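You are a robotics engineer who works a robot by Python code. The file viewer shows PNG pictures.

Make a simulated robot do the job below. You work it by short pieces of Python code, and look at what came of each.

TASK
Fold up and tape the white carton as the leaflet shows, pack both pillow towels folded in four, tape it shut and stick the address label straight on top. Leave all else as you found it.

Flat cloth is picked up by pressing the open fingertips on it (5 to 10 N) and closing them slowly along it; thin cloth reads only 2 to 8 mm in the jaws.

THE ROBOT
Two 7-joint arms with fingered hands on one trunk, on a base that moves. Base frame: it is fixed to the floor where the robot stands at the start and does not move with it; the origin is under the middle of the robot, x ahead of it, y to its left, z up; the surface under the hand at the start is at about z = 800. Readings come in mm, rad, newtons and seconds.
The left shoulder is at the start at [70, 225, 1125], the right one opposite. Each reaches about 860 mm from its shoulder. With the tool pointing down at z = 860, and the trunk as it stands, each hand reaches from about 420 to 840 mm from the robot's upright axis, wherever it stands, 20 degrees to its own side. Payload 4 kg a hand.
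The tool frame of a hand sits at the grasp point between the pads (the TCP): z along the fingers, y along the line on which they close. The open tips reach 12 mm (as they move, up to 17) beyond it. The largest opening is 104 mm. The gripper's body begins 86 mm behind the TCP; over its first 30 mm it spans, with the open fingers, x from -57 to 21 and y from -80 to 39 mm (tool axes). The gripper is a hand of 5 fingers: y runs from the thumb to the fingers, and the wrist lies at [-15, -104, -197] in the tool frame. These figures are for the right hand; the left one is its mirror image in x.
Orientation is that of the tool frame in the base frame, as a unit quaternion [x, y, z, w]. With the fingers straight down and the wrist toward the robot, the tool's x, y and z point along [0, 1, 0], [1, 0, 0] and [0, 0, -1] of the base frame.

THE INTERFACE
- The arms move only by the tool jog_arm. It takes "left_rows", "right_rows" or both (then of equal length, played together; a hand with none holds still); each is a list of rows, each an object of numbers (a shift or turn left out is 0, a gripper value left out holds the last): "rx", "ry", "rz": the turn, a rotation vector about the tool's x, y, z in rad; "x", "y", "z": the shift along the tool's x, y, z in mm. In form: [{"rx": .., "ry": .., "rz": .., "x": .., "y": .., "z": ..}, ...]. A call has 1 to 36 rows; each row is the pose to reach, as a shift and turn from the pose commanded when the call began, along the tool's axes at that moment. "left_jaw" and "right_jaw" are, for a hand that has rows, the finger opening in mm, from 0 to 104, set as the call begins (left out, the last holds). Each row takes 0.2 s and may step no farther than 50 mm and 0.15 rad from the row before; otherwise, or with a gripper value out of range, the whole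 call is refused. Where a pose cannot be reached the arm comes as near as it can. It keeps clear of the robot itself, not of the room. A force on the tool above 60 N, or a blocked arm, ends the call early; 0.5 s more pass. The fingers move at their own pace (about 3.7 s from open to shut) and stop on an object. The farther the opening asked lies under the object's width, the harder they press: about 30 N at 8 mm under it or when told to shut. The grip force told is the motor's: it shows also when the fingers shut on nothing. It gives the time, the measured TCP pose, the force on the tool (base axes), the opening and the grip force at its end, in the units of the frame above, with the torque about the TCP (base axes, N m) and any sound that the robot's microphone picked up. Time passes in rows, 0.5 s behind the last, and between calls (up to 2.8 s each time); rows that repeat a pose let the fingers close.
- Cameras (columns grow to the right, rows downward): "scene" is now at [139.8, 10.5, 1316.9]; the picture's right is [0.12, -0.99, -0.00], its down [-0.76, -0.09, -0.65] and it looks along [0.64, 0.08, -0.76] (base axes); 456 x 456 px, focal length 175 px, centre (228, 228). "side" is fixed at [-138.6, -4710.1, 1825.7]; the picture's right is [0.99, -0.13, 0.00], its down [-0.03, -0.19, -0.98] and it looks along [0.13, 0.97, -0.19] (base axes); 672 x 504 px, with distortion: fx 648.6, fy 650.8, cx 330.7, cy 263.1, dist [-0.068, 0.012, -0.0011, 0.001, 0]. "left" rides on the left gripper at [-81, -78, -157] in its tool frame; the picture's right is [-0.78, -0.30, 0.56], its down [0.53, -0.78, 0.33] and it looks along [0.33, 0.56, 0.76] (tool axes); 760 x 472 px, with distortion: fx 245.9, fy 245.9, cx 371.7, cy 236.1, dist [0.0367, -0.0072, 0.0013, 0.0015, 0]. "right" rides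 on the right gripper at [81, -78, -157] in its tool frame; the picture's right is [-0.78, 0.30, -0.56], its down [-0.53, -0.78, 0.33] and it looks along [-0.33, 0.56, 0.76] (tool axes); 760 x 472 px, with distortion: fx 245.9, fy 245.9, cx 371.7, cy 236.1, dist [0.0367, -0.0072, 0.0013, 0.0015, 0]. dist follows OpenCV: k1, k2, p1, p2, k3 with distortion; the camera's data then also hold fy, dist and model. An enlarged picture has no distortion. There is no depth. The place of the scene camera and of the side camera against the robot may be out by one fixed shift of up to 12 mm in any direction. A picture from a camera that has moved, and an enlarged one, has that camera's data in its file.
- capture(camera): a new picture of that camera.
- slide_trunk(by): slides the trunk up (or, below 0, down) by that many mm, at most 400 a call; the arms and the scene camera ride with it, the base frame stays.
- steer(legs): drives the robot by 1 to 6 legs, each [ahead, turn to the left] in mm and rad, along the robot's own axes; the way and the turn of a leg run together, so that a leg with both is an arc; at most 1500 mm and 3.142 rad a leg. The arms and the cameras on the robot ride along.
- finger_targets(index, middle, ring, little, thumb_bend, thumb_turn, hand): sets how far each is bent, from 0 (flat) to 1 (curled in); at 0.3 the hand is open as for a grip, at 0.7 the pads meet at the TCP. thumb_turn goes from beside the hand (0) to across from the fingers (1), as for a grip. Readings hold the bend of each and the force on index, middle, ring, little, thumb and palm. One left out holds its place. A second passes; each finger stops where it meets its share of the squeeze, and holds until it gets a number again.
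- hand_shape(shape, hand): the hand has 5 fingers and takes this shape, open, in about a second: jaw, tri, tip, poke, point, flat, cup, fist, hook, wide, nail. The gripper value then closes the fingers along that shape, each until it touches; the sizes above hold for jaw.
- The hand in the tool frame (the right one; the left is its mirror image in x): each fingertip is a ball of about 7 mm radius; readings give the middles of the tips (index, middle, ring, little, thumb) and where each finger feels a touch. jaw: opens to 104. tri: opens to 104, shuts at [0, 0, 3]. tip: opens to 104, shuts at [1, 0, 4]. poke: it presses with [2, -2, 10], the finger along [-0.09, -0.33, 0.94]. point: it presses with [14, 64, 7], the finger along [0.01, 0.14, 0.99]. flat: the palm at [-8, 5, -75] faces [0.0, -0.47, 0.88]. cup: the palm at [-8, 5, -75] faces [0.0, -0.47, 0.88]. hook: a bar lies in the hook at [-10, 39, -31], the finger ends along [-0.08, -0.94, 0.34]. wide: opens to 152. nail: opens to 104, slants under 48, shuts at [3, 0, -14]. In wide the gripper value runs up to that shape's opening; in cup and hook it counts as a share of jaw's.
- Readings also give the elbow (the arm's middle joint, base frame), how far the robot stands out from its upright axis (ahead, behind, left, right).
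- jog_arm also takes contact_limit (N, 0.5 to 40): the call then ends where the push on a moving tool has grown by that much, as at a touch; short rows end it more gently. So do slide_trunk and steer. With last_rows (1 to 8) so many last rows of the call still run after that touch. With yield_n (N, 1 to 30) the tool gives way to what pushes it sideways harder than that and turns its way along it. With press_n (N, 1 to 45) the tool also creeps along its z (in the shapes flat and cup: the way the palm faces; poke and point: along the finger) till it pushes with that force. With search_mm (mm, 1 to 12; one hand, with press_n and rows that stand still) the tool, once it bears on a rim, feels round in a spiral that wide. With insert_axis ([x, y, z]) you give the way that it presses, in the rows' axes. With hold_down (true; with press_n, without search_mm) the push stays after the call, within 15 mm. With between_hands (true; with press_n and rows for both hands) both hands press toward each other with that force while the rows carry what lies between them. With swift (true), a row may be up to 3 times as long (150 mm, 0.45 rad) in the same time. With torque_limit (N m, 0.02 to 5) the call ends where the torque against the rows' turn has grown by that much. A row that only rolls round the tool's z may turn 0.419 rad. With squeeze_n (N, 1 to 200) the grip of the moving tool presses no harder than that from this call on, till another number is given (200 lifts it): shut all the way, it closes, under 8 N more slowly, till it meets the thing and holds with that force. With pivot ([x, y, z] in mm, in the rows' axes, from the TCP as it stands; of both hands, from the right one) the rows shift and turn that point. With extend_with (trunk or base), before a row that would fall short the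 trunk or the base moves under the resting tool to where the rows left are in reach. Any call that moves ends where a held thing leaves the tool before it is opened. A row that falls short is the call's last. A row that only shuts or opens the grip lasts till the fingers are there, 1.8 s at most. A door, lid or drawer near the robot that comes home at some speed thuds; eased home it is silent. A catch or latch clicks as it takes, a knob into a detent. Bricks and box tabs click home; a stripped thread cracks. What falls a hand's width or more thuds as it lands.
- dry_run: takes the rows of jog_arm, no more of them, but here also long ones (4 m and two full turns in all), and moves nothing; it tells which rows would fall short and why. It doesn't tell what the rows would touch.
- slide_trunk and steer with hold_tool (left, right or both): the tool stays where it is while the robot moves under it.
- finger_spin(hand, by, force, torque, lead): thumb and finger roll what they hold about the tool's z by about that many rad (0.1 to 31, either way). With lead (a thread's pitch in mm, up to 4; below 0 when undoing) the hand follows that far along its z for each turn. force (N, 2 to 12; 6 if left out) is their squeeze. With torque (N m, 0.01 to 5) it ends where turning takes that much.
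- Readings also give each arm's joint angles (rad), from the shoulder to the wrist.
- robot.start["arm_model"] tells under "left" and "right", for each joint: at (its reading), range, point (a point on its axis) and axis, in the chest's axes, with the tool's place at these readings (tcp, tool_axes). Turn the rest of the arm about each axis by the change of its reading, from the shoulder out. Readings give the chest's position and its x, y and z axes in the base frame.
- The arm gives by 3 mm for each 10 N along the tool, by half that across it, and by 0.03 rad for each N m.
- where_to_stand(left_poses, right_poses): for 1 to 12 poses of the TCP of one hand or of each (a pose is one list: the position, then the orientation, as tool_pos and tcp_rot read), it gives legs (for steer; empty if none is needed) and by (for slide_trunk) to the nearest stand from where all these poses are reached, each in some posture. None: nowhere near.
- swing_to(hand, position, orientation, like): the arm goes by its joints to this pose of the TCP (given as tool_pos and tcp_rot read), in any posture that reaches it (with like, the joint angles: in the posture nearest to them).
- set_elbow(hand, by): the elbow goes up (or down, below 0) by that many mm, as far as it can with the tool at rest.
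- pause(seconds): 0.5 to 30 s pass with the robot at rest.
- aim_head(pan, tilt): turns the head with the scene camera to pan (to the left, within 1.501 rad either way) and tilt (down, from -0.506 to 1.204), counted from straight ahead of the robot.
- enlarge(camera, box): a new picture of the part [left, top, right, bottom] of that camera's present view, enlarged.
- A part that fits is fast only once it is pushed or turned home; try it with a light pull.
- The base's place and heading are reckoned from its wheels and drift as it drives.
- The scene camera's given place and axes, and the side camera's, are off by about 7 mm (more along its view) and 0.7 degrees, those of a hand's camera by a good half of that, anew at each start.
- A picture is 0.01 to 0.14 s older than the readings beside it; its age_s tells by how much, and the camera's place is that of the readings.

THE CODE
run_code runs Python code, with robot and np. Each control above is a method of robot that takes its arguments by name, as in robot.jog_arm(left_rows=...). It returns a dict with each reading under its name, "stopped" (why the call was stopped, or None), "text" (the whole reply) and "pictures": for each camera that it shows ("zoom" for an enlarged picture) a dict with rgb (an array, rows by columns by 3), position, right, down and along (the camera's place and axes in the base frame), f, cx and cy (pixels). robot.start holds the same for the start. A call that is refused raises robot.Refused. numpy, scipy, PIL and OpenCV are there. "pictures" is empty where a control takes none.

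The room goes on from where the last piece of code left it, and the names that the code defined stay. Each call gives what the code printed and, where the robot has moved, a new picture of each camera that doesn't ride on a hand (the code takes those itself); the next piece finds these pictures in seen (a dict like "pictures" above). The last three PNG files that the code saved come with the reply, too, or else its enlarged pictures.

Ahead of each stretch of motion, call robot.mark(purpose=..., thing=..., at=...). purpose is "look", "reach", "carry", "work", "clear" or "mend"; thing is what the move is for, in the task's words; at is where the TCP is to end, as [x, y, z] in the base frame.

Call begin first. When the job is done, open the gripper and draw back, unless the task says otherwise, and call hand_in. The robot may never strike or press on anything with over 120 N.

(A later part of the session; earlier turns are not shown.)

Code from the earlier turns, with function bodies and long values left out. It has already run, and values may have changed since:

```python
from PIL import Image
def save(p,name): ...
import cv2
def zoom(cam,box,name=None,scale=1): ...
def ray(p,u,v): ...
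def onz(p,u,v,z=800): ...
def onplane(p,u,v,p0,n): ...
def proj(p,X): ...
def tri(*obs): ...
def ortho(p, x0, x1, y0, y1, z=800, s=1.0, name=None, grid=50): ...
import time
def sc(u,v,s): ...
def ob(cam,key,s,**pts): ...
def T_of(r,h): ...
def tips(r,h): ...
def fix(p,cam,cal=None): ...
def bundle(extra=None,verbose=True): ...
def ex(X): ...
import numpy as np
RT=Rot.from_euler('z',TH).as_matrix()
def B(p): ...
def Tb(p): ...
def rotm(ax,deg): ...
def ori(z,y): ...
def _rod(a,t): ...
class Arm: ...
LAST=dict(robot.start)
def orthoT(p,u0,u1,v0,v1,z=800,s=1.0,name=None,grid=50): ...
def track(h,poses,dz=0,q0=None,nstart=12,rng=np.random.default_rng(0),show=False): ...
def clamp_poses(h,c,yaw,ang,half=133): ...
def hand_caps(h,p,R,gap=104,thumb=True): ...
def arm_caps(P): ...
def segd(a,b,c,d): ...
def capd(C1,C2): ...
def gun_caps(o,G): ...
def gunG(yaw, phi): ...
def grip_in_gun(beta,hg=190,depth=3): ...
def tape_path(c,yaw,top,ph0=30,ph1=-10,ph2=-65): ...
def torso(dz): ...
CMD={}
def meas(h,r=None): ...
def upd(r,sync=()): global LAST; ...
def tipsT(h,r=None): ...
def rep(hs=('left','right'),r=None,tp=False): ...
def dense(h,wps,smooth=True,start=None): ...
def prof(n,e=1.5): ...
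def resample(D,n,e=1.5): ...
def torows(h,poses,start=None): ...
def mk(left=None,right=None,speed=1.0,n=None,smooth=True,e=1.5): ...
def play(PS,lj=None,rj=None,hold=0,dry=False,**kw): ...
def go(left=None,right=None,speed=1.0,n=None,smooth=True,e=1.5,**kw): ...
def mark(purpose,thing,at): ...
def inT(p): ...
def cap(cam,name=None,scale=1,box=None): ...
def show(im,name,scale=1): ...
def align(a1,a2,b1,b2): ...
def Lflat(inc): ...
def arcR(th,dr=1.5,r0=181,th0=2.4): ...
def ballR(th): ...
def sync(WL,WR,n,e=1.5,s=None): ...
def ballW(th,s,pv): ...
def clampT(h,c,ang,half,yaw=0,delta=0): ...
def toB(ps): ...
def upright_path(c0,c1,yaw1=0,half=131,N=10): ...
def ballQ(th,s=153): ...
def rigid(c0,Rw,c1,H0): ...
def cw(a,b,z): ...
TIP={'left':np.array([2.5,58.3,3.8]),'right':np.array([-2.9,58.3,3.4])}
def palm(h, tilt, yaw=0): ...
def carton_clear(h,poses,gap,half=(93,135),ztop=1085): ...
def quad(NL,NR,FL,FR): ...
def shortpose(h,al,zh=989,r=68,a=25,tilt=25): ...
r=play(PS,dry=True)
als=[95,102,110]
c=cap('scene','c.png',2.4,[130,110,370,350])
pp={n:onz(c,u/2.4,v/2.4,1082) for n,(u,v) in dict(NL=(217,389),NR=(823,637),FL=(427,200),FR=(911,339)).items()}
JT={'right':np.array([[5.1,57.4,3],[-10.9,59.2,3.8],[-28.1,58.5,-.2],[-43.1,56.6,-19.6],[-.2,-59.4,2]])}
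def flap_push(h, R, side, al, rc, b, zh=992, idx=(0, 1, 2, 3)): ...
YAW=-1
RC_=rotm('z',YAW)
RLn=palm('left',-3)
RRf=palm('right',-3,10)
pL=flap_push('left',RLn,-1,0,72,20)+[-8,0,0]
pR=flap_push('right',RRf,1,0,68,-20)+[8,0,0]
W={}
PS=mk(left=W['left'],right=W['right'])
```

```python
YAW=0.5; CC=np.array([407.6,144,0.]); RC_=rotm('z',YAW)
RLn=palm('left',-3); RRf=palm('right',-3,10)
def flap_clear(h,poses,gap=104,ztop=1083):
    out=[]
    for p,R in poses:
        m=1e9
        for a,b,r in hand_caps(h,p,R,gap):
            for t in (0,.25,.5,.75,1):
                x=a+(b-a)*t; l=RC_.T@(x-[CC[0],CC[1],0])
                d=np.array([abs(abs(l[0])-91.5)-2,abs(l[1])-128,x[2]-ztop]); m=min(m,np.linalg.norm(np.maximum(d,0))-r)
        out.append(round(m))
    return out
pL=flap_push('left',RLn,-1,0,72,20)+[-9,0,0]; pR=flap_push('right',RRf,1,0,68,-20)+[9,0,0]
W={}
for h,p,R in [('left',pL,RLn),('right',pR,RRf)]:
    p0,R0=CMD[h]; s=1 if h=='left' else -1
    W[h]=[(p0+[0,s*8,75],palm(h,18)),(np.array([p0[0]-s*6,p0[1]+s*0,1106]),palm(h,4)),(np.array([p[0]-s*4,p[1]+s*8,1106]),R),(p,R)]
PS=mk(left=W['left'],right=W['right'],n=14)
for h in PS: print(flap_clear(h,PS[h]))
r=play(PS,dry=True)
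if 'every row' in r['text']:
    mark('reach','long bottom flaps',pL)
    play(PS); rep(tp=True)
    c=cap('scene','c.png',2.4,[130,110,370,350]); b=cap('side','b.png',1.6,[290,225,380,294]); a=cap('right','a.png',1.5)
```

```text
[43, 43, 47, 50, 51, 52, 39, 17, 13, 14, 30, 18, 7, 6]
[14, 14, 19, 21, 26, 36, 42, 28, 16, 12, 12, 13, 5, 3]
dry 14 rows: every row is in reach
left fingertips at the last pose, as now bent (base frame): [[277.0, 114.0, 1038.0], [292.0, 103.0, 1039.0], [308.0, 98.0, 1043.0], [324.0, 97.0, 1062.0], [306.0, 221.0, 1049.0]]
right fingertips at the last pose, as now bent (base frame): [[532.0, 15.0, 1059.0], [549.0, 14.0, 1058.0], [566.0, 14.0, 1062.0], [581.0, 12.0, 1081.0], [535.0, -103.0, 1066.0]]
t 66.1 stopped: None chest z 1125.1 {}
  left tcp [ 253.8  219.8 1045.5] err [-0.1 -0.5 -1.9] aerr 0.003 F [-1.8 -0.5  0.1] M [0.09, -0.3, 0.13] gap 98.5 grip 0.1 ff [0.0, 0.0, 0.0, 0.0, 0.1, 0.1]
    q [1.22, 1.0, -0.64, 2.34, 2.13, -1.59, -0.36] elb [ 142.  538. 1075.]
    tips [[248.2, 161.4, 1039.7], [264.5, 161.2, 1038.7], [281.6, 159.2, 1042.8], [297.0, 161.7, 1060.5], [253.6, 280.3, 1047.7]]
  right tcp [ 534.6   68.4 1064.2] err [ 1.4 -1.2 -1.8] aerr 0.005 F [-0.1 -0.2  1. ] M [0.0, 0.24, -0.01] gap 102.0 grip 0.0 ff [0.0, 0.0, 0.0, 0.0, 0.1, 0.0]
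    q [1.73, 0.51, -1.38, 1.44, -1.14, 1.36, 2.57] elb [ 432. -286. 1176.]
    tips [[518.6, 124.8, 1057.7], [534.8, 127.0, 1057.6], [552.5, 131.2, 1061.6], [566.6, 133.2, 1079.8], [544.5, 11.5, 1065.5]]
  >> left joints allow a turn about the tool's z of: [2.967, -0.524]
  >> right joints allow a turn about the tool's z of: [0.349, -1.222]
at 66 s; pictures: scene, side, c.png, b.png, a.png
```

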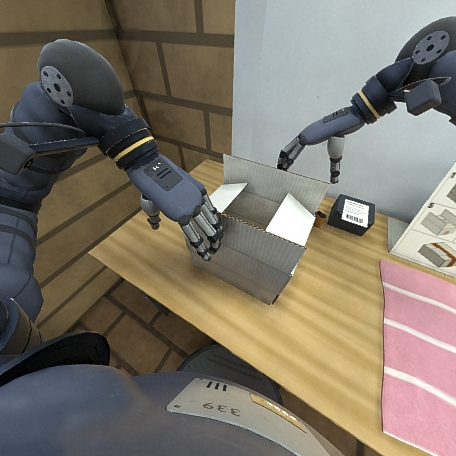

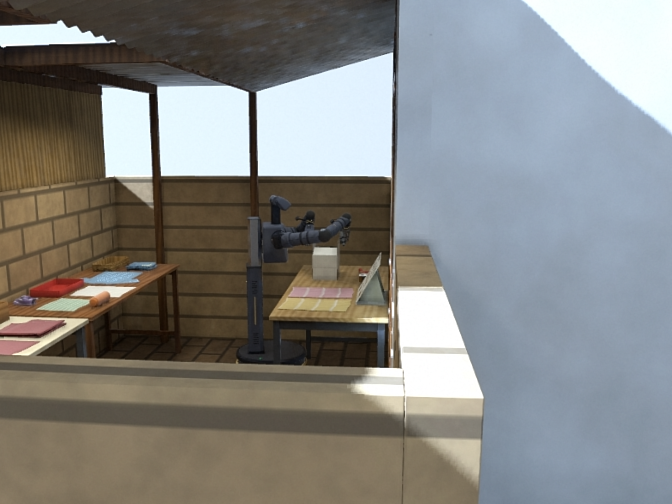

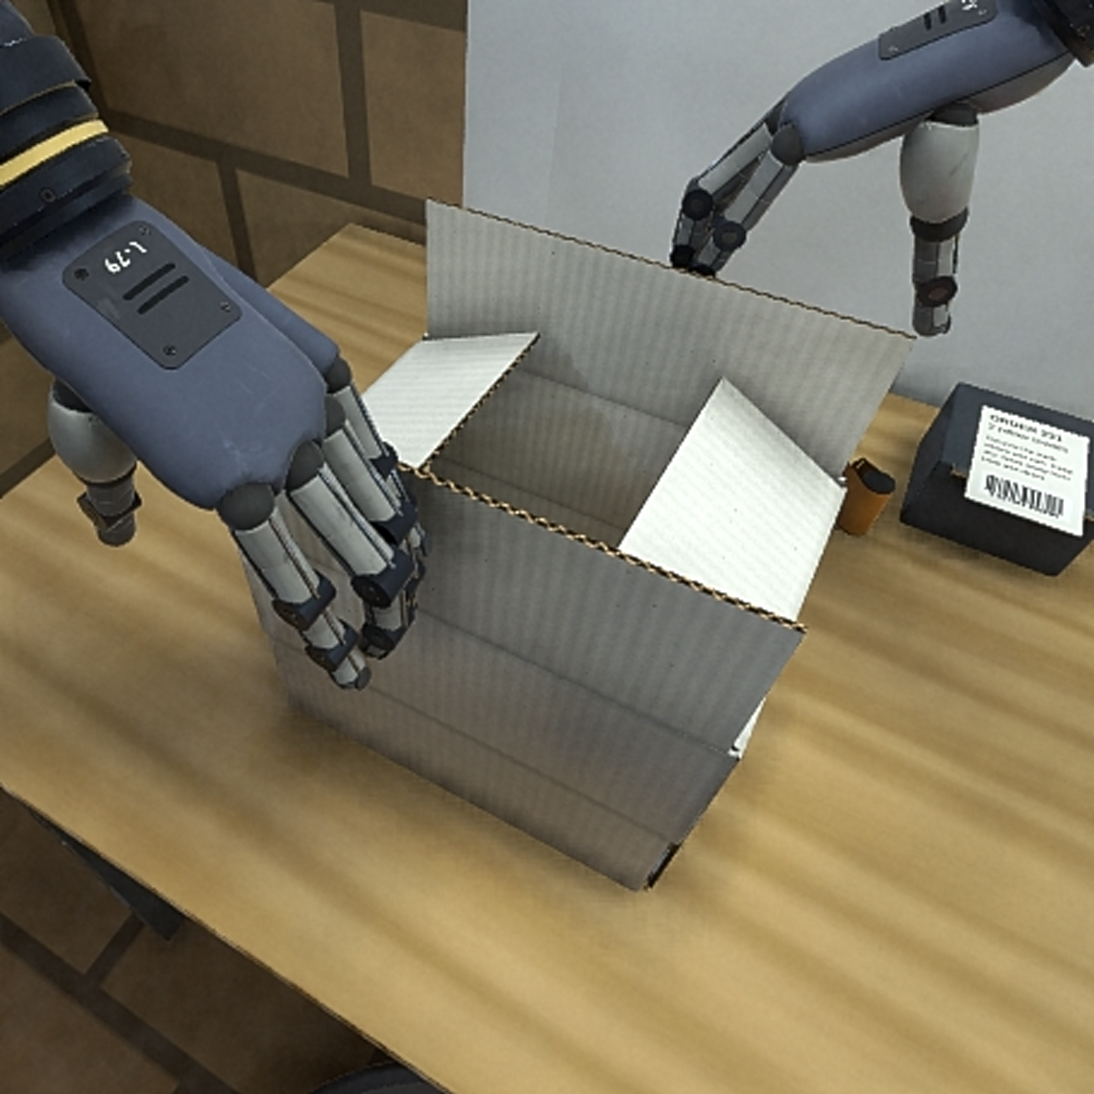

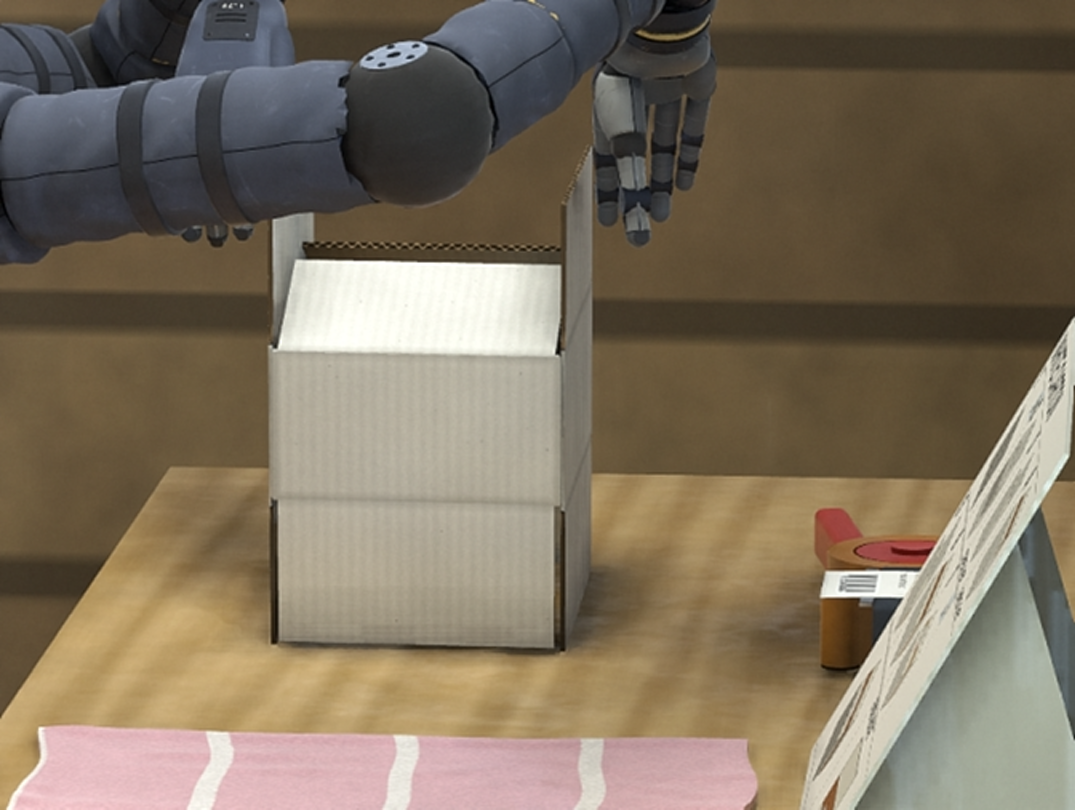

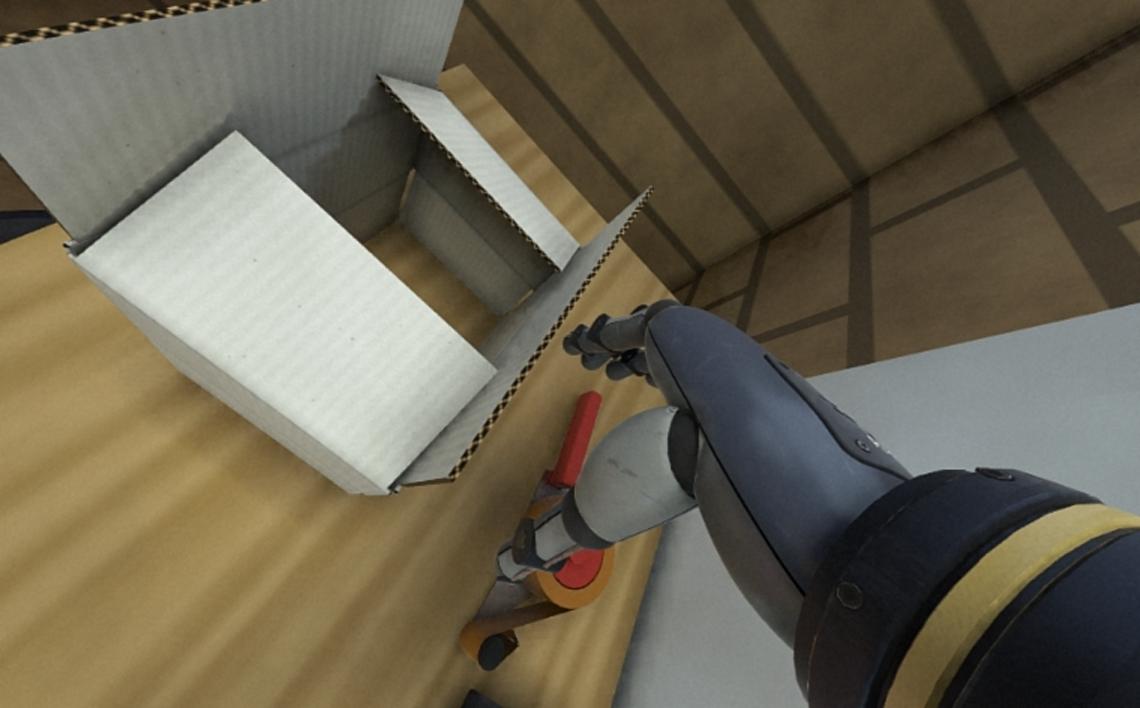

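```python
print({n:onz(c,u/2.4,v/2.4,1082) for n,(u,v) in dict(NR=(803,628),FL=(428,201),FR=(915,338)).items()})
YAW=-0.3; CC=np.array([407.5,145,0.]); RC_=rotm('z',YAW)
def longW(als,zh=992):
    return [(flap_push('left',RLn,-1,al,np.interp(al,[0,90],[72,62]),20,zh)+[0,0,1.5],RLn) for al in als],[(flap_push('right',RRf,1,al,np.interp(al,[0,90],[68,70]),-20,zh)+[-1,1,1.5],RRf) for al in als]
WL,WR=longW([0,10,20,30,40])
PS=sync(WL,WR,10,e=1)
mark('work','long bottom flaps',WL[-1][0])
play(PS,contact_limit=9); rep(tp=True)
c=cap('scene','c.png',2.4,[130,110,370,350]); b=cap('side','b.png',1.6,[290,225,380,294]); a=cap('right','a.png',1.5)
```

```text
{'NR': array([ 317.6,   25.1, 1082. ]), 'FL': array([ 496.2,  270.2, 1082. ]), 'FR': array([ 500.6,   18.6, 1082. ])}
t 68.0 stopped: stopped in row 6 (left hand): the force on the tool changed by as much as was asked; the commanded pose now lies on the row's line, as far along as the tool got chest z 1125.0 {}
  left tcp [ 274.   222.3 1047.3] err [0. 0. 0.] aerr 0.000 F [-7.1  1.6 -1. ] M [-0.03, -0.42, -0.22] gap 98.5 grip 0.1 ff [0.0, 0.0, 0.0, 6.3, 0.0, 0.1]
    q [1.22, 0.96, -0.66, 2.28, 2.1, -1.62, -0.39] elb [ 155.  533. 1072.]
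    tips [[267.9, 164.0, 1041.6], [284.2, 163.7, 1040.6], [301.3, 161.5, 1044.8], [315.8, 165.2, 1063.5], [274.3, 282.9, 1049.4]]
  right tcp [ 514.    67.8 1067.2] err [0. 0. 0.] aerr 0.000 F [ 6.4 -2.4  1.7] M [0.38, 0.16, -0.34] gap 102.8 grip 0.1 ff [6.3, 0.0, 0.0, 0.0, 0.0, 0.0]
    q [1.74, 0.55, -1.37, 1.54, -1.15, 1.33, 2.65] elb [ 429. -296. 1179.]
    tips [[500.6, 121.7, 1061.0], [515.6, 127.0, 1060.4], [533.0, 130.2, 1064.6], [547.1, 132.0, 1082.9], [523.1, 10.7, 1068.5]]
  >> left joints allow a turn about the tool's z of: [2.793, -0.698]
  >> right joints allow a turn about the tool's z of: [0.349, -1.396]
  >> stopped in row 6 (left hand): the force on the tool changed by as much as was asked; the commanded pose now lies on the row's line, as far along as the tool got
at 68 s; pictures: scene, side, c.png, b.png, a.png
```

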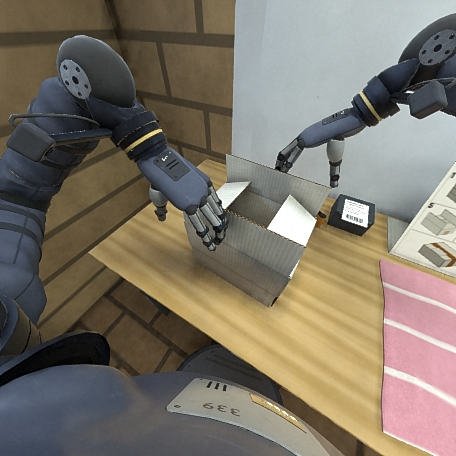

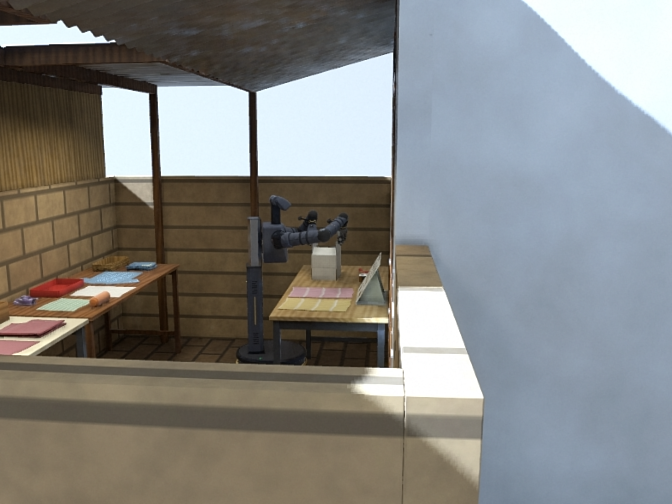

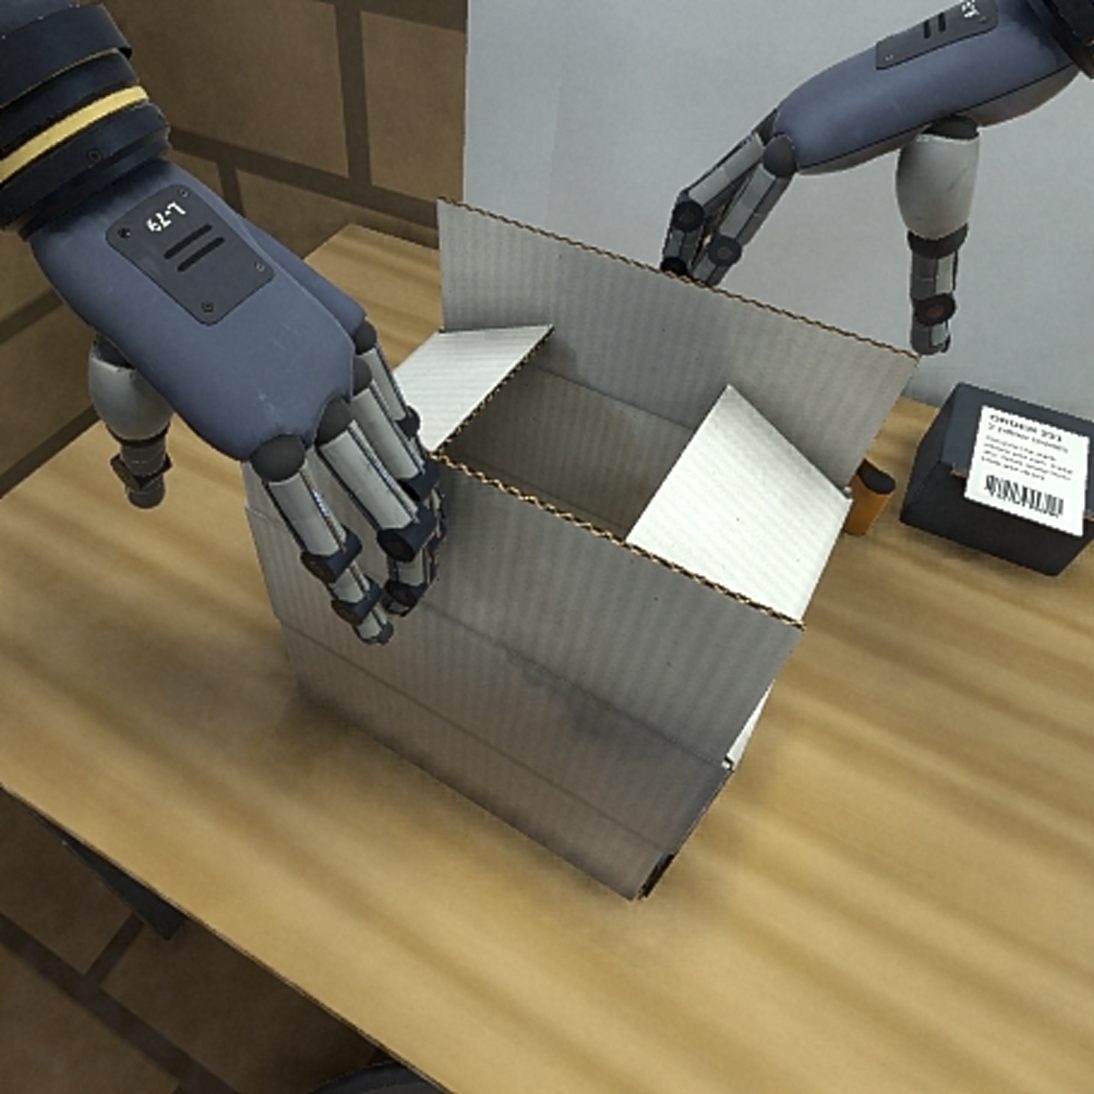

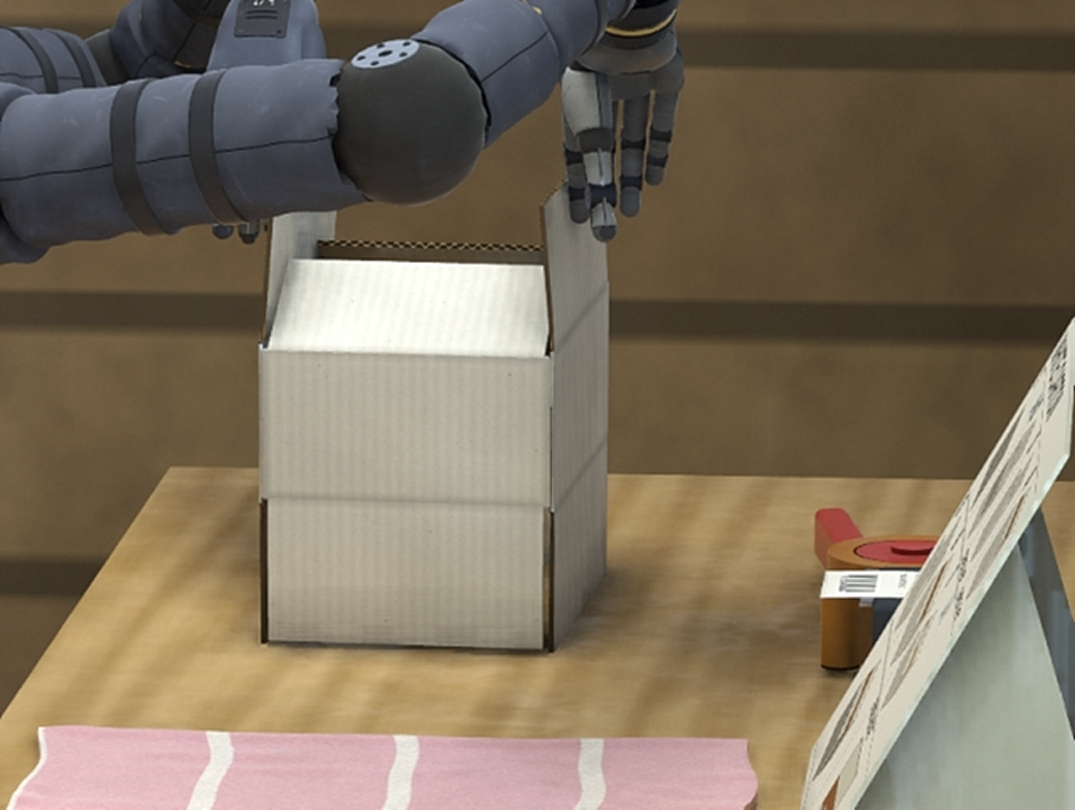

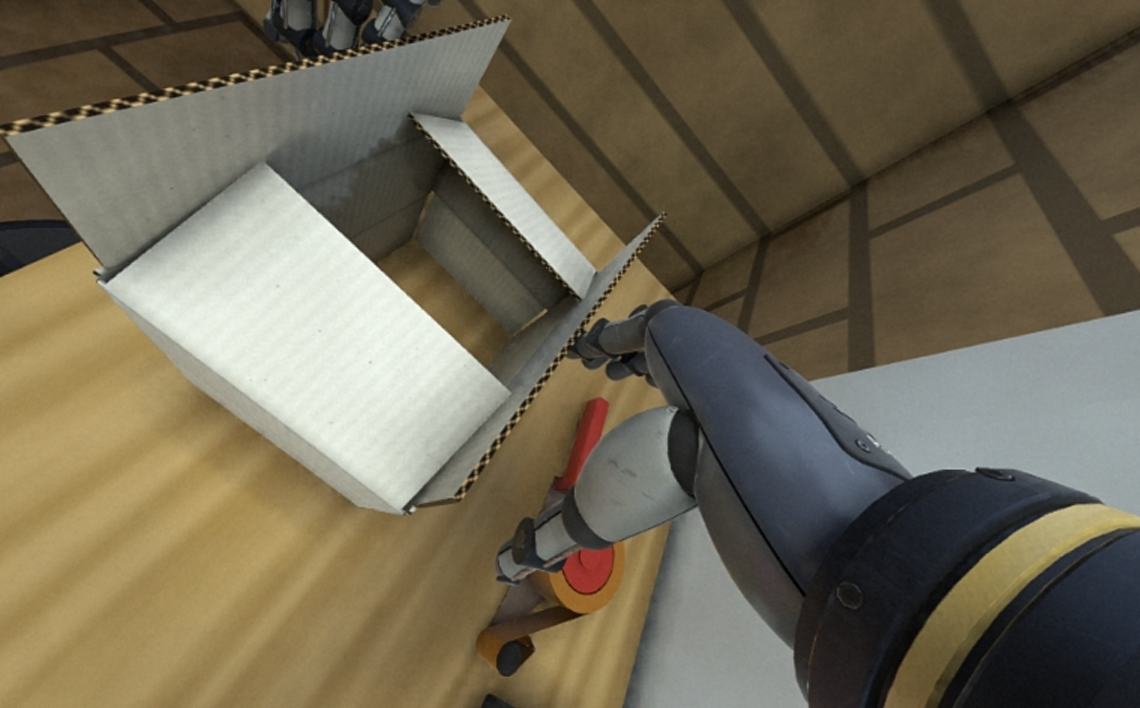

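```python
def H1pose(c,yaw,top,s,n,hy=90,tilt=0):
    m=rotm('z',yaw)@[1,0,0]; nn=rotm('z',yaw-90)@[1,0,0]
    y=rotm('z',hy)@m; R=ori([0,0,-1],y); R=R@rotm('x',-tilt)
    return np.array([c[0],c[1],top+11])+m*s+nn*n,R
def study(c,yaw,top,dz,beta,hy=80,ph0=20,verbose=False):
    gp,gR=grip_in_gun(beta); TP=tape_path(c,yaw,top,ph0)
    ps=[(o+G@gp,G@gR) for o,G in TP]
    Q,E,PP,m=track('left',ps,dz,q0=np.array([1.5,0.2,-1.4,2.0,1.0,-1.4,-0.4]))
    hp=[H1pose(c,yaw,top,20,0,hy),H1pose(c,yaw,top,0,80,hy)]
    Q2,E2,P2,m2=track('right',hp,dz,q0=np.array([1.7,.5,-1.4,1.4,-1.15,1.4,2.0]))
    cl=[]
    for i,((o,G),x,P) in enumerate(zip(TP,ps,PP)):
        k=0 if i<4 else 1
        cl.append(round(capd(gun_caps(o,G)+hand_caps('left',*x,22)+arm_caps(P),hand_caps('right',*hp[k],40)+arm_caps(P2[k]))))
    dt=min(capd(hand_caps('left',*x,22)+arm_caps(P)[1:]+gun_caps(*g)[:1],torso(dz)) for x,P,g in zip(ps,PP,TP))
    print(c,yaw,'dz',dz,'beta',beta,'L err',E.max().round(),'m %.2f'%m,'R err',E2.max().round(),'m %.2f'%m2,'torso',round(dt),'clear',cl)
    if verbose: print(Q.round(1),Q2.round(1),PP[:,3].round(),P2[:,3].round())
for c_,yw in [((500,-12),53),((470,-12),53),((440,0),53),((500,40),59),((480,30),45)]:
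    for dz in [60,160]:
        for be in [15,35]:
            study(c_,yw,996,dz,be)
```

```text
(500, -12) 53 dz 60 beta 15 L err 0.0 m 0.26 R err 0.0 m 0.35 torso 70 clear [-16, 16, 23, 14, 3, 27, 75, 100, 43]
(500, -12) 53 dz 60 beta 35 L err 137.0 m 0.03 R err 0.0 m 0.35 torso 87 clear [-26, 12, 23, 14, 3, 27, 75, 100, 43]
(500, -12) 53 dz 160 beta 15 L err 0.0 m 0.23 R err 0.0 m 0.45 torso 79 clear [-9, 11, 23, 14, 3, 27, 75, 100, 43]
(500, -12) 53 dz 160 beta 35 L err 322.0 m 0.03 R err 0.0 m 0.45 torso 83 clear [-9, 0, 15, 14, 3, 27, 75, 100, 43]
(470, -12) 53 dz 60 beta 15 L err 0.0 m 0.18 R err 0.0 m 0.41 torso 41 clear [-9, 22, 41, 14, 3, 27, 75, 100, 43]
(470, -12) 53 dz 60 beta 35 L err 0.0 m 0.32 R err 0.0 m 0.41 torso 57 clear [-21, 18, 41, 14, 3, 27, 75, 100, 43]
(470, -12) 53 dz 160 beta 15 L err 0.0 m 0.15 R err 0.0 m 0.52 torso 50 clear [0, 19, 43, 14, 3, 27, 75, 100, 43]
(470, -12) 53 dz 160 beta 35 L err 44.0 m 0.08 R err 0.0 m 0.52 torso 53 clear [0, 9, 36, 14, 3, 27, 75, 100, 43]
(440, 0) 53 dz 60 beta 15 L err 0.0 m 0.08 R err 0.0 m 0.48 torso 11 clear [-4, 28, 47, 14, 3, 27, 75, 100, 43]
(440, 0) 53 dz 60 beta 35 L err 0.0 m 0.26 R err 0.0 m 0.48 torso 27 clear [-16, 24, 47, 14, 3, 27, 75, 100, 43]
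(440, 0) 53 dz 160 beta 15 L err 0.0 m 0.04 R err 0.0 m 0.58 torso 22 clear [9, 27, 57, 14, 3, 27, 75, 100, 43]
(440, 0) 53 dz 160 beta 35 L err 0.0 m 0.16 R err 0.0 m 0.58 torso 23 clear [9, 17, 56, 14, 3, 27, 75, 100, 43]
(500, 40) 59 dz 60 beta 15 L err 0.0 m 0.19 R err 0.0 m 0.29 torso 74 clear [-27, 2, 7, 14, 3, 27, 75, 100, 43]
(500, 40) 59 dz 60 beta 35 L err 0.0 m 0.26 R err 0.0 m 0.29 torso 91 clear [-33, -7, 6, 14, 3, 27, 75, 100, 43]
(500, 40) 59 dz 160 beta 15 L err 0.0 m 0.15 R err 0.0 m 0.39 torso 82 clear [-22, -2, 4, 14, 3, 27, 75, 100, 43]
(500, 40) 59 dz 160 beta 35 L err 150.0 m 0.03 R err 0.0 m 0.39 torso 90 clear [-22, -13, -4, 14, 3, 27, 75, 100, 43]
(480, 30) 45 dz 60 beta 15 L err 0.0 m 0.03 R err 0.0 m 0.52 torso 50 clear [33, 60, 57, 14, 3, 27, 75, 100, 43]
(480, 30) 45 dz 60 beta 35 L err 125.0 m 0.03 R err 0.0 m 0.52 torso 66 clear [23, 60, 57, 14, 3, 27, 75, 100, 43]
(480, 30) 45 dz 160 beta 15 L err 262.0 m 0.03 R err 0.0 m 0.62 torso 60 clear [39, 66, 57, 14, 3, 27, 75, 100, 43]
(480, 30) 45 dz 160 beta 35 L err 254.0 m 0.03 R err 0.0 m 0.62 torso 58 clear [39, 52, 57, 14, 3, 27, 75, 100, 43]
at 68 s; pictures: none, as the robot has not moved
```

```python
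def capsarr(C): return np.array([c[0] for c in C]),np.array([c[1] for c in C]),np.array([c[2] for c in C],float)
def capd(C1,C2,arg=False):
    a,b,r=capsarr(C1); c,d,s=capsarr(C2)
    u=(b-a)[:,None];v=(d-c)[None];w=a[:,None]-c[None]
    A=(u*u).sum(-1)+1e-9;Bb=(u*v).sum(-1);C=(v*v).sum(-1)+1e-9;D=(u*w).sum(-1);E=(v*w).sum(-1);den=A*C-Bb*Bb
    s_=np.where(den>1e-6,np.clip((Bb*E-C*D)/np.maximum(den,1e-9),0,1),0)
    t=np.clip((Bb*s_+E)/C,0,1); s_=np.clip((Bb*t-D)/A,0,1)
    M=np.linalg.norm(w+s_[...,None]*u-t[...,None]*v,axis=-1)-r[:,None]-s[None]
    return (M.min(),np.unravel_index(M.argmin(),M.shape)) if arg else M.min()
def study2(c,yaw,top,dz,beta,hy,ph0=20):
    gp,gR=grip_in_gun(beta); TP=tape_path(c,yaw,top,ph0)
    ps=[(o+G@gp,G@gR) for o,G in TP]
    reach=max(np.linalg.norm(p+R@[15,-104,-197]-[70,225,1125+dz]) for p,R in ps)
    if reach>625: return None
    Q,E,PP,m=track('left',ps,dz,q0=np.array([1.5,0.2,-1.4,2.0,1.0,-1.4,-0.4]))
    hp=[H1pose(c,yaw,top,30,0,hy),H1pose(c,yaw,top,0,85,hy)]
    Q2,E2,P2,m2=track('right',hp,dz,q0=np.array([1.7,.5,-1.4,1.4,-1.15,1.4,2.0]))
    cl=min(capd(gun_caps(*TP[i])+hand_caps('left',*ps[i],22)+arm_caps(PP[i]),hand_caps('right',*hp[0],40)[:4]+arm_caps(P2[0])) for i in range(3))
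    dt=min(capd(hand_caps('left',*x,22)+arm_caps(P)[1:]+gun_caps(*g)[:1],torso(dz)) for x,P,g in zip(ps,PP,TP))
    if E.max()>2 or E2.max()>2: return None
    return min(cl,dt,m*250,(640-reach)*1.5),cl,dt,m,reach
rng=np.random.default_rng(1); out=[]; t0=time.time()
while time.time()-t0<60:
    x=(rng.uniform(420,540),rng.uniform(-100,100),rng.uniform(25,62),rng.uniform(0,180),rng.uniform(0,35),rng.uniform(60,90))
    r=study2(x[:2],x[2],996,*x[3:])
    if r: out.append((r,x))
out.sort(key=lambda o:-o[0][0]); print(len(out))
for r,x in out[:15]: print(np.round(r,2).tolist(),np.round(x).tolist())
```

```text
1294
[24.29, 30.86, 75.32, 0.16, 623.81] [500.0, -25.0, 42.0, 24.0, 5.0, 65.0]
[22.58, 25.97, 79.03, 0.09, 624.12] [501.0, 24.0, 48.0, 105.0, 1.0, 65.0]
[21.08, 21.08, 41.23, 0.11, 616.71] [473.0, -12.0, 45.0, 80.0, 12.0, 66.0]
[19.99, 19.99, 71.98, 0.21, 611.19] [495.0, -58.0, 40.0, 20.0, 1.0, 65.0]
[19.94, 19.94, 40.78, 0.11, 592.68] [464.0, -31.0, 42.0, 20.0, 7.0, 63.0]
[19.7, 19.7, 49.81, 0.1, 553.08] [480.0, 20.0, 53.0, 36.0, 2.0, 61.0]
[19.41, 19.41, 25.01, 0.11, 589.01] [455.0, -34.0, 44.0, 57.0, 9.0, 60.0]
[17.94, 17.94, 41.28, 0.12, 580.93] [460.0, -25.0, 44.0, 5.0, 9.0, 62.0]
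[17.77, 17.77, 45.09, 0.14, 606.4] [466.0, -66.0, 38.0, 51.0, 0.0, 68.0]
[17.06, 17.55, 62.31, 0.07, 580.4] [493.0, 57.0, 55.0, 48.0, 7.0, 62.0]
[16.78, 16.78, 18.34, 0.18, 602.18] [434.0, -82.0, 42.0, 165.0, 1.0, 61.0]
[16.57, 19.1, 38.36, 0.07, 554.96] [462.0, 34.0, 53.0, 18.0, 10.0, 60.0]
[16.42, 16.42, 70.87, 0.2, 601.02] [502.0, -20.0, 48.0, 66.0, 4.0, 60.0]
[16.39, 16.39, 43.78, 0.09, 612.49] [462.0, 63.0, 59.0, 111.0, 28.0, 61.0]
[16.06, 16.06, 41.17, 0.09, 601.61] [461.0, -7.0, 50.0, 157.0, 4.0, 71.0]
at 68 s; pictures: none, as the robot has not moved
```

```python
def draw(groups,name,boxes=(),lim=((-100,900),(-600,700),(750,1450)),s=0.8):
    ims=[]
    for ax in [(1,0),(1,2),(0,2)]:
        w=int((lim[ax[0]][1]-lim[ax[0]][0])*s); h=int((lim[ax[1]][1]-lim[ax[1]][0])*s); im=np.full((h,w,3),255,np.uint8)
        f=lambda p:(int(((lim[1][1]-p[1]) if ax[0]==1 else (p[0]-lim[0][0]))*s),int((lim[ax[1]][1]-p[ax[1]])*s))
        for C,col in groups:
            ov=im.copy()
            for a,b,r in C: cv2.line(ov,f(a),f(b),col,max(1,int(2*r*s)))
            im=cv2.addWeighted(ov,.5,im,.5,0)
        for Bx in boxes:
            for i in range(8):
                for j in (1,2,4):
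                    if not i&j: cv2.line(im,f(Bx[i]),f(Bx[i|j]),(0,0,0),1)
        ims.append(im)
    Wd=ims[0].shape[1]; bot=ims[1]
    right=np.full((ims[0].shape[0]+bot.shape[0],ims[2].shape[1],3),255,np.uint8); right[-ims[2].shape[0]:]=ims[2]
    Image.fromarray(np.hstack([np.vstack([ims[0],bot]),right])).save(name)
def boxpts(c,yaw,z0,z1,hl=134,hw=93):
    m=rotm('z',yaw)@[1,0,0]; n=rotm('z',yaw-90)@[1,0,0]
    return [np.array([c[0],c[1],z1 if i&4 else z0])+m*hl*(1 if i&1 else -1)+n*hw*(1 if i&2 else -1) for i in range(8)]
c_,yaw,top,dz,beta,hy=(490,-10),47,996,60,10,80
gp,gR=grip_in_gun(beta); TP=tape_path(c_,yaw,top,20); ps=[(o+G@gp,G@gR) for o,G in TP]
Q,E,PP,m=track('left',ps,dz,q0=np.array([1.5,0.2,-1.4,2.0,1.0,-1.4,-0.4]),show=True)
hp=[H1pose(c_,yaw,top,30,0,hy),H1pose(c_,yaw,top,0,85,hy)]
Q2,E2,P2,m2=track('right',hp,dz,q0=np.array([1.7,.5,-1.4,1.4,-1.15,1.4,2.0]),show=True)
for i in range(9):
    k=0 if i<3 else 1
    print(i,capd(gun_caps(*TP[i])+hand_caps('left',*ps[i],22)+arm_caps(PP[i]),hand_caps('right',*hp[k],40)+arm_caps(P2[k]),True))
for i,nm in [(0,'a.png'),(7,'b.png')]:
    k=0 if i<3 else 1
    draw([(torso(dz),(150,150,150)),(gun_caps(*TP[i]),(255,0,0)),(hand_caps('left',*ps[i],22)+arm_caps(PP[i]),(0,0,255)),(hand_caps('right',*hp[k],40)+arm_caps(P2[k]),(0,160,0))],nm,[boxpts(c_,yaw,800,top)],s=0.6)
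```

```text
[1.45, 0.21, -1.45, 2.36, 0.55, -0.94, -0.66] 0.0 elb [ 395.  274. 1149.] wr [ 246.    5. 1195.]
[1.51, 0.34, -1.29, 2.35, 0.76, -0.79, -0.65] 0.0 elb [ 387.  317. 1171.] wr [ 276.   37. 1244.]
[1.46, 0.51, -1.22, 2.33, 0.9, -0.58, -0.7] 0.0 elb [ 365.  371. 1159.] wr [ 313.   77. 1247.]
[1.52, 0.82, -1.36, 2.19, 1.87, -0.2, -1.54] 0.0 elb [ 309.  454. 1178.] wr [ 389.  158. 1230.]
[1.14, 0.82, -0.87, 1.99, 2.14, -0.61, -1.95] 0.0 elb [ 291.  455. 1097.] wr [ 450.  224. 1230.]
[0.95, 0.67, -0.49, 1.49, 2.34, -1.04, -2.14] 0.1 elb [ 296.  422. 1045.] wr [ 555.  336. 1193.]
[0.87, 0.47, -0.22, 1.08, 2.37, -1.25, -2.08] 0.1 elb [ 308.  369. 1008.] wr [ 606.  391. 1093.]
[0.84, 0.32, -0.01, 0.73, 2.3, -1.43, -2.11] 0.1 elb [317. 329. 992.] wr [618. 404. 980.]
[0.77, 0.36, -0.05, 1.26, 2.06, -1.36, -2.11] 0.0 elb [299. 341. 977.] wr [ 584.  367. 1099.]
[1.55, 0.3, -1.47, 1.26, -1.0, 1.45, 1.87] 0.0 elb [ 391. -304. 1180.] wr [ 585.  -63. 1204.]
[1.57, 0.39, -1.5, 1.12, -0.96, 1.57, 1.67] 0.0 elb [ 382. -333. 1186.] wr [ 627. -142. 1204.]
0 (np.float64(0.7047846469482835), (np.int64(0), np.int64(23)))
1 (np.float64(34.025065465069346), (np.int64(3), np.int64(23)))
2 (np.float64(45.58939664916791), (np.int64(3), np.int64(23)))
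3 (np.float64(43.038949162499435), (np.int64(1), np.int64(5)))
4 (np.float64(7.434985781742277), (np.int64(7), np.int64(7)))
5 (np.float64(31.09952652880726), (np.int64(5), np.int64(19)))
6 (np.float64(77.21129654568027), (np.int64(5), np.int64(19)))
7 (np.float64(101.60305573937015), (np.int64(5), np.int64(18)))
8 (np.float64(45.675385458405216), (np.int64(5), np.int64(18)))
at 68 s; pictures: a.png, b.png
```

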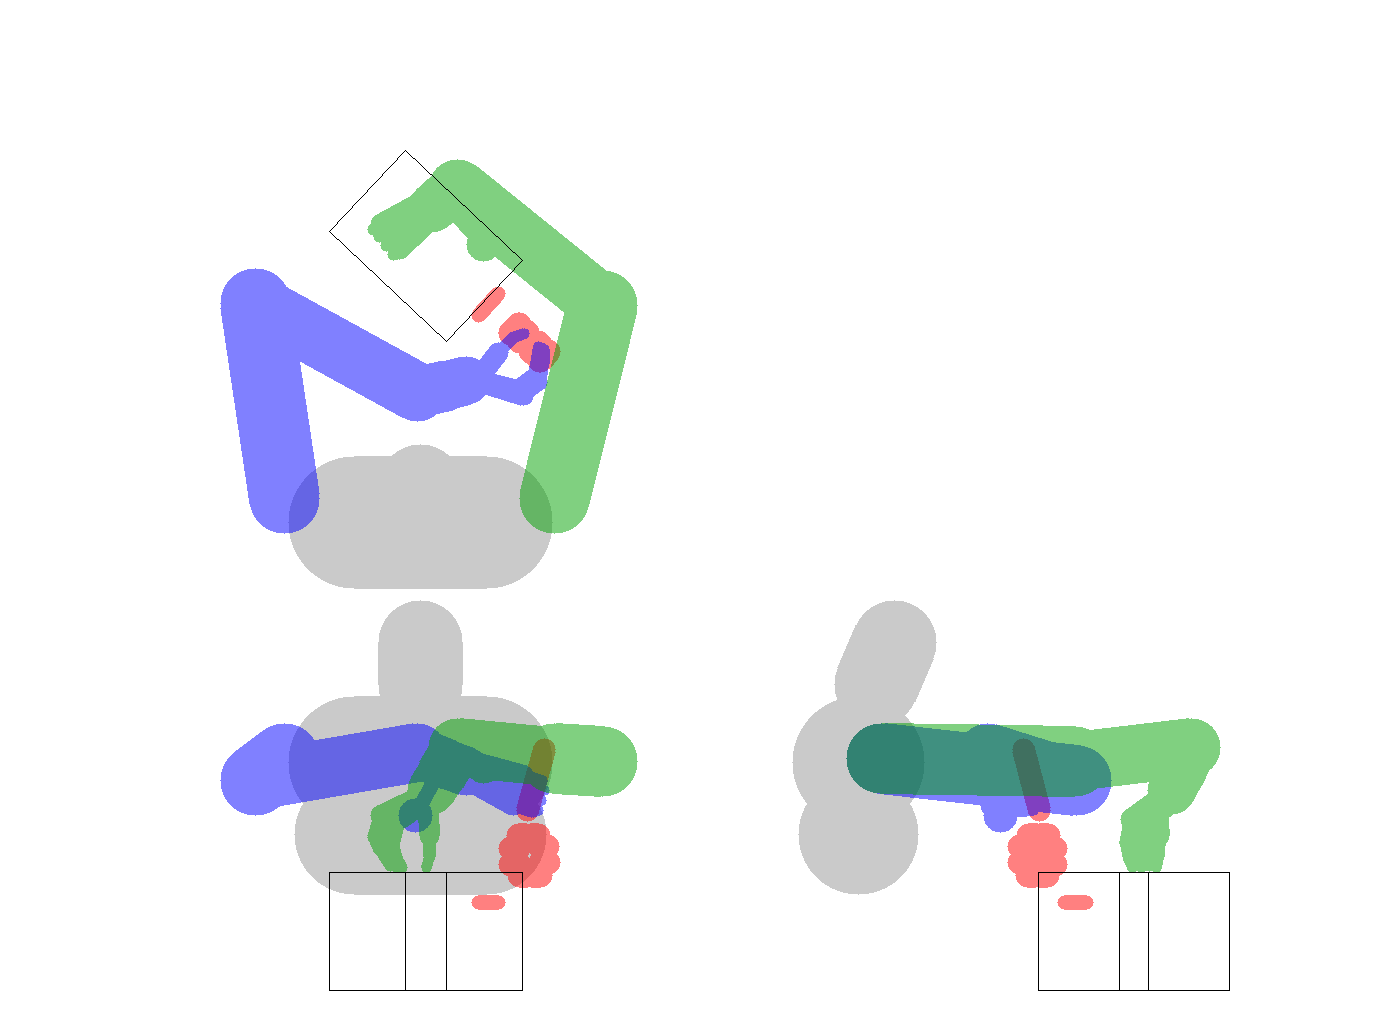

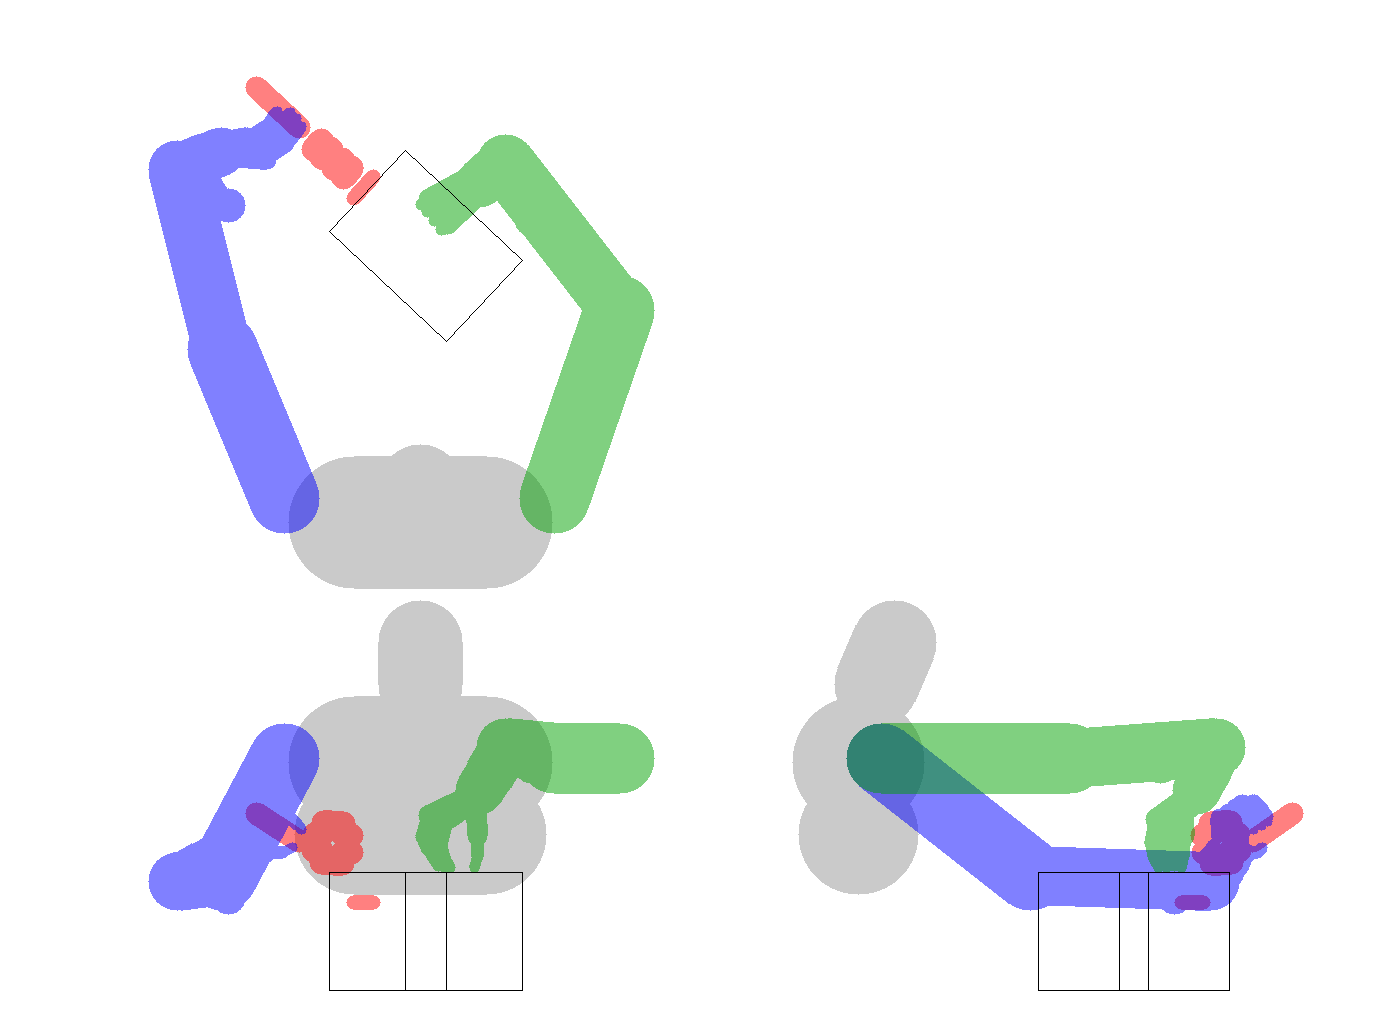

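```python
for c_,yw in [((458,-2),49),((458,20),49),((470,10),47),((458,0),44)]:
    for dz in [30,90]:
        for be in [10,20]:
            print(c_,yw,dz,be,np.round(study2(c_,yw,996,dz,be,62,12) or [-1],2).tolist())
GO=np.array([676.9,-27.5,829.5]); hv=rotm('z',10)@[0,1,0]; GG=np.stack([-hv,rotm('z',10)@[1,0,0],[0,0,1.]],1)
for be in [10,20]:
    gp,gR=grip_in_gun(be); p,R=GO+GG@gp,GG@gR
    for dz in [30,90]:
        Q,E,PP,m=track('left',[(B(p)+[55,0,0],RT@R)],dz,q0=np.array(robot.start['left_joint angles']))
        P=Tb(PP[0]-[55,0,0]); C=hand_caps('left',p,R,60)+arm_caps(P)
        bx=boxpts((395,82),61,800,996); edges=[(bx[i],bx[j],0) for i,j in [(4,5),(5,7),(7,6),(6,4),(3,7)]]
        print(be,dz,E,m,Q.round(2),P[3].round(),P[5].round(),capd(C,edges,True))
```

```text
(458, -2) 49 30 10 [19.0, 32.93, 53.11, 0.08, 564.35]
(458, -2) 49 30 20 [32.73, 32.73, 65.77, 0.14, 589.98]
(458, -2) 49 90 10 [14.91, 32.93, 48.92, 0.06, 585.68]
(458, -2) 49 90 20 [27.05, 32.73, 53.1, 0.11, 609.08]
(458, 20) 49 30 10 [-1]
(458, 20) 49 30 20 [21.03, 32.73, 65.77, 0.08, 598.0]
(458, 20) 49 90 10 [-1]
(458, 20) 49 90 20 [12.88, 32.73, 53.1, 0.05, 616.85]
(470, 10) 47 30 10 [14.54, 32.93, 66.1, 0.06, 590.62]
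(470, 10) 47 30 20 [29.81, 32.73, 77.88, 0.12, 616.63]
(470, 10) 47 90 10 [12.61, 32.93, 62.16, 0.05, 611.03]
(470, 10) 47 90 20 [-1]
(458, 0) 44 30 10 [7.97, 32.93, 56.72, 0.03, 593.6]
(458, 0) 44 30 20 [23.16, 32.73, 68.21, 0.09, 619.68]
(458, 0) 44 90 10 [-1]
(458, 0) 44 90 20 [-1]
10 30 [0.] 0.4961398857652705 [[ 1.2  0.1 -1.3  0.7  0.9 -0.9  0.8]] [ 274.  300. 1056.] [ 563.  195. 1018.] (np.float64(-2.072731843043073), (np.int64(24), np.int64(1)))
10 90 [0.] 0.4095167318633482 [[ 1.2  0.  -1.3  0.5  0.9 -0.7  0.7]] [ 272.  271. 1094.] [ 563.  195. 1018.] (np.float64(0.3368492483102017), (np.int64(24), np.int64(1)))
20 30 [0.] 0.5584825970154598 [[ 1.2  0.2 -1.3  0.8  1.  -0.8  0.7]] [ 264.  320. 1044.] [ 558.  226. 1007.] (np.float64(0.6785048943214349), (np.int64(24), np.int64(0)))
20 90 [0.] 0.471922824229157 [[ 1.1  0.1 -1.3  0.6  1.1 -0.6  0.6]] [ 263.  290. 1083.] [ 558.  226. 1007.] (np.float64(7.174554600295316), (np.int64(24), np.int64(1)))
at 68 s; pictures: none, as the robot has not moved
```

```python
pp={n:onz(c,u/2.4,v/2.4,z) for n,(u,v,z) in dict(NR=(728,765,991),FR=(849,492,991),FL=(443,331,991),NL=(246,507,991)).items()}
print(pp,quad(**pp))
cq=quad(**pp); c0=cq[0].copy(); y0=cq[2]
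# keep the present squeeze: commanded = measured + deflection
H1={'left':(meas('left')[0]+[2.0,0,0],CMD['left'][1]),'right':(meas('right')[0]+[-2.0,0,0],CMD['right'][1])}
c1=np.array([395,55,c0[2]]); WL=[];WR=[]
for t,lift in [(0.02,4),(0.25,6),(0.5,6),(0.75,6),(0.98,4),(1,0)]:
    g=rigid(c0,rotm('z',(-29-y0)*t),c0+(c1-c0)*t+[0,0,lift+1],H1); WL.append(g['left']); WR.append(g['right'])
PS=sync(WL,WR,14,e=2,s=[0,.6,1.6,2.6,3.6,4.6,5.2])
r=play(PS,dry=True)
```

```text
{'NR': array([311.9,  21.9, 991. ]), 'FR': array([493.9,  10.8, 991. ]), 'FL': array([508.8, 267.2, 991. ]), 'NL': array([325.9, 280.2, 991. ])} (array([410.1, 145. , 991. ]), np.float64(257.75765673905573), np.float64(-3.2214669848573596), np.float64(182.83497471380667), np.float64(-3.7773076475443097))
dry 14 rows: every row is in reach
left fingertips at the last pose, as now bent (base frame): [[300.0, 72.0, 1043.0], [313.0, 61.0, 1041.0], [325.0, 51.0, 1045.0], [339.0, 44.0, 1065.0], [377.0, 162.0, 1051.0]]
right fingertips at the last pose, as now bent (base frame): [[453.0, -100.0, 1063.0], [468.0, -105.0, 1062.0], [483.0, -112.0, 1066.0], [496.0, -120.0, 1085.0], [404.0, -204.0, 1070.0]]
at 68 s; pictures: scene, side
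```

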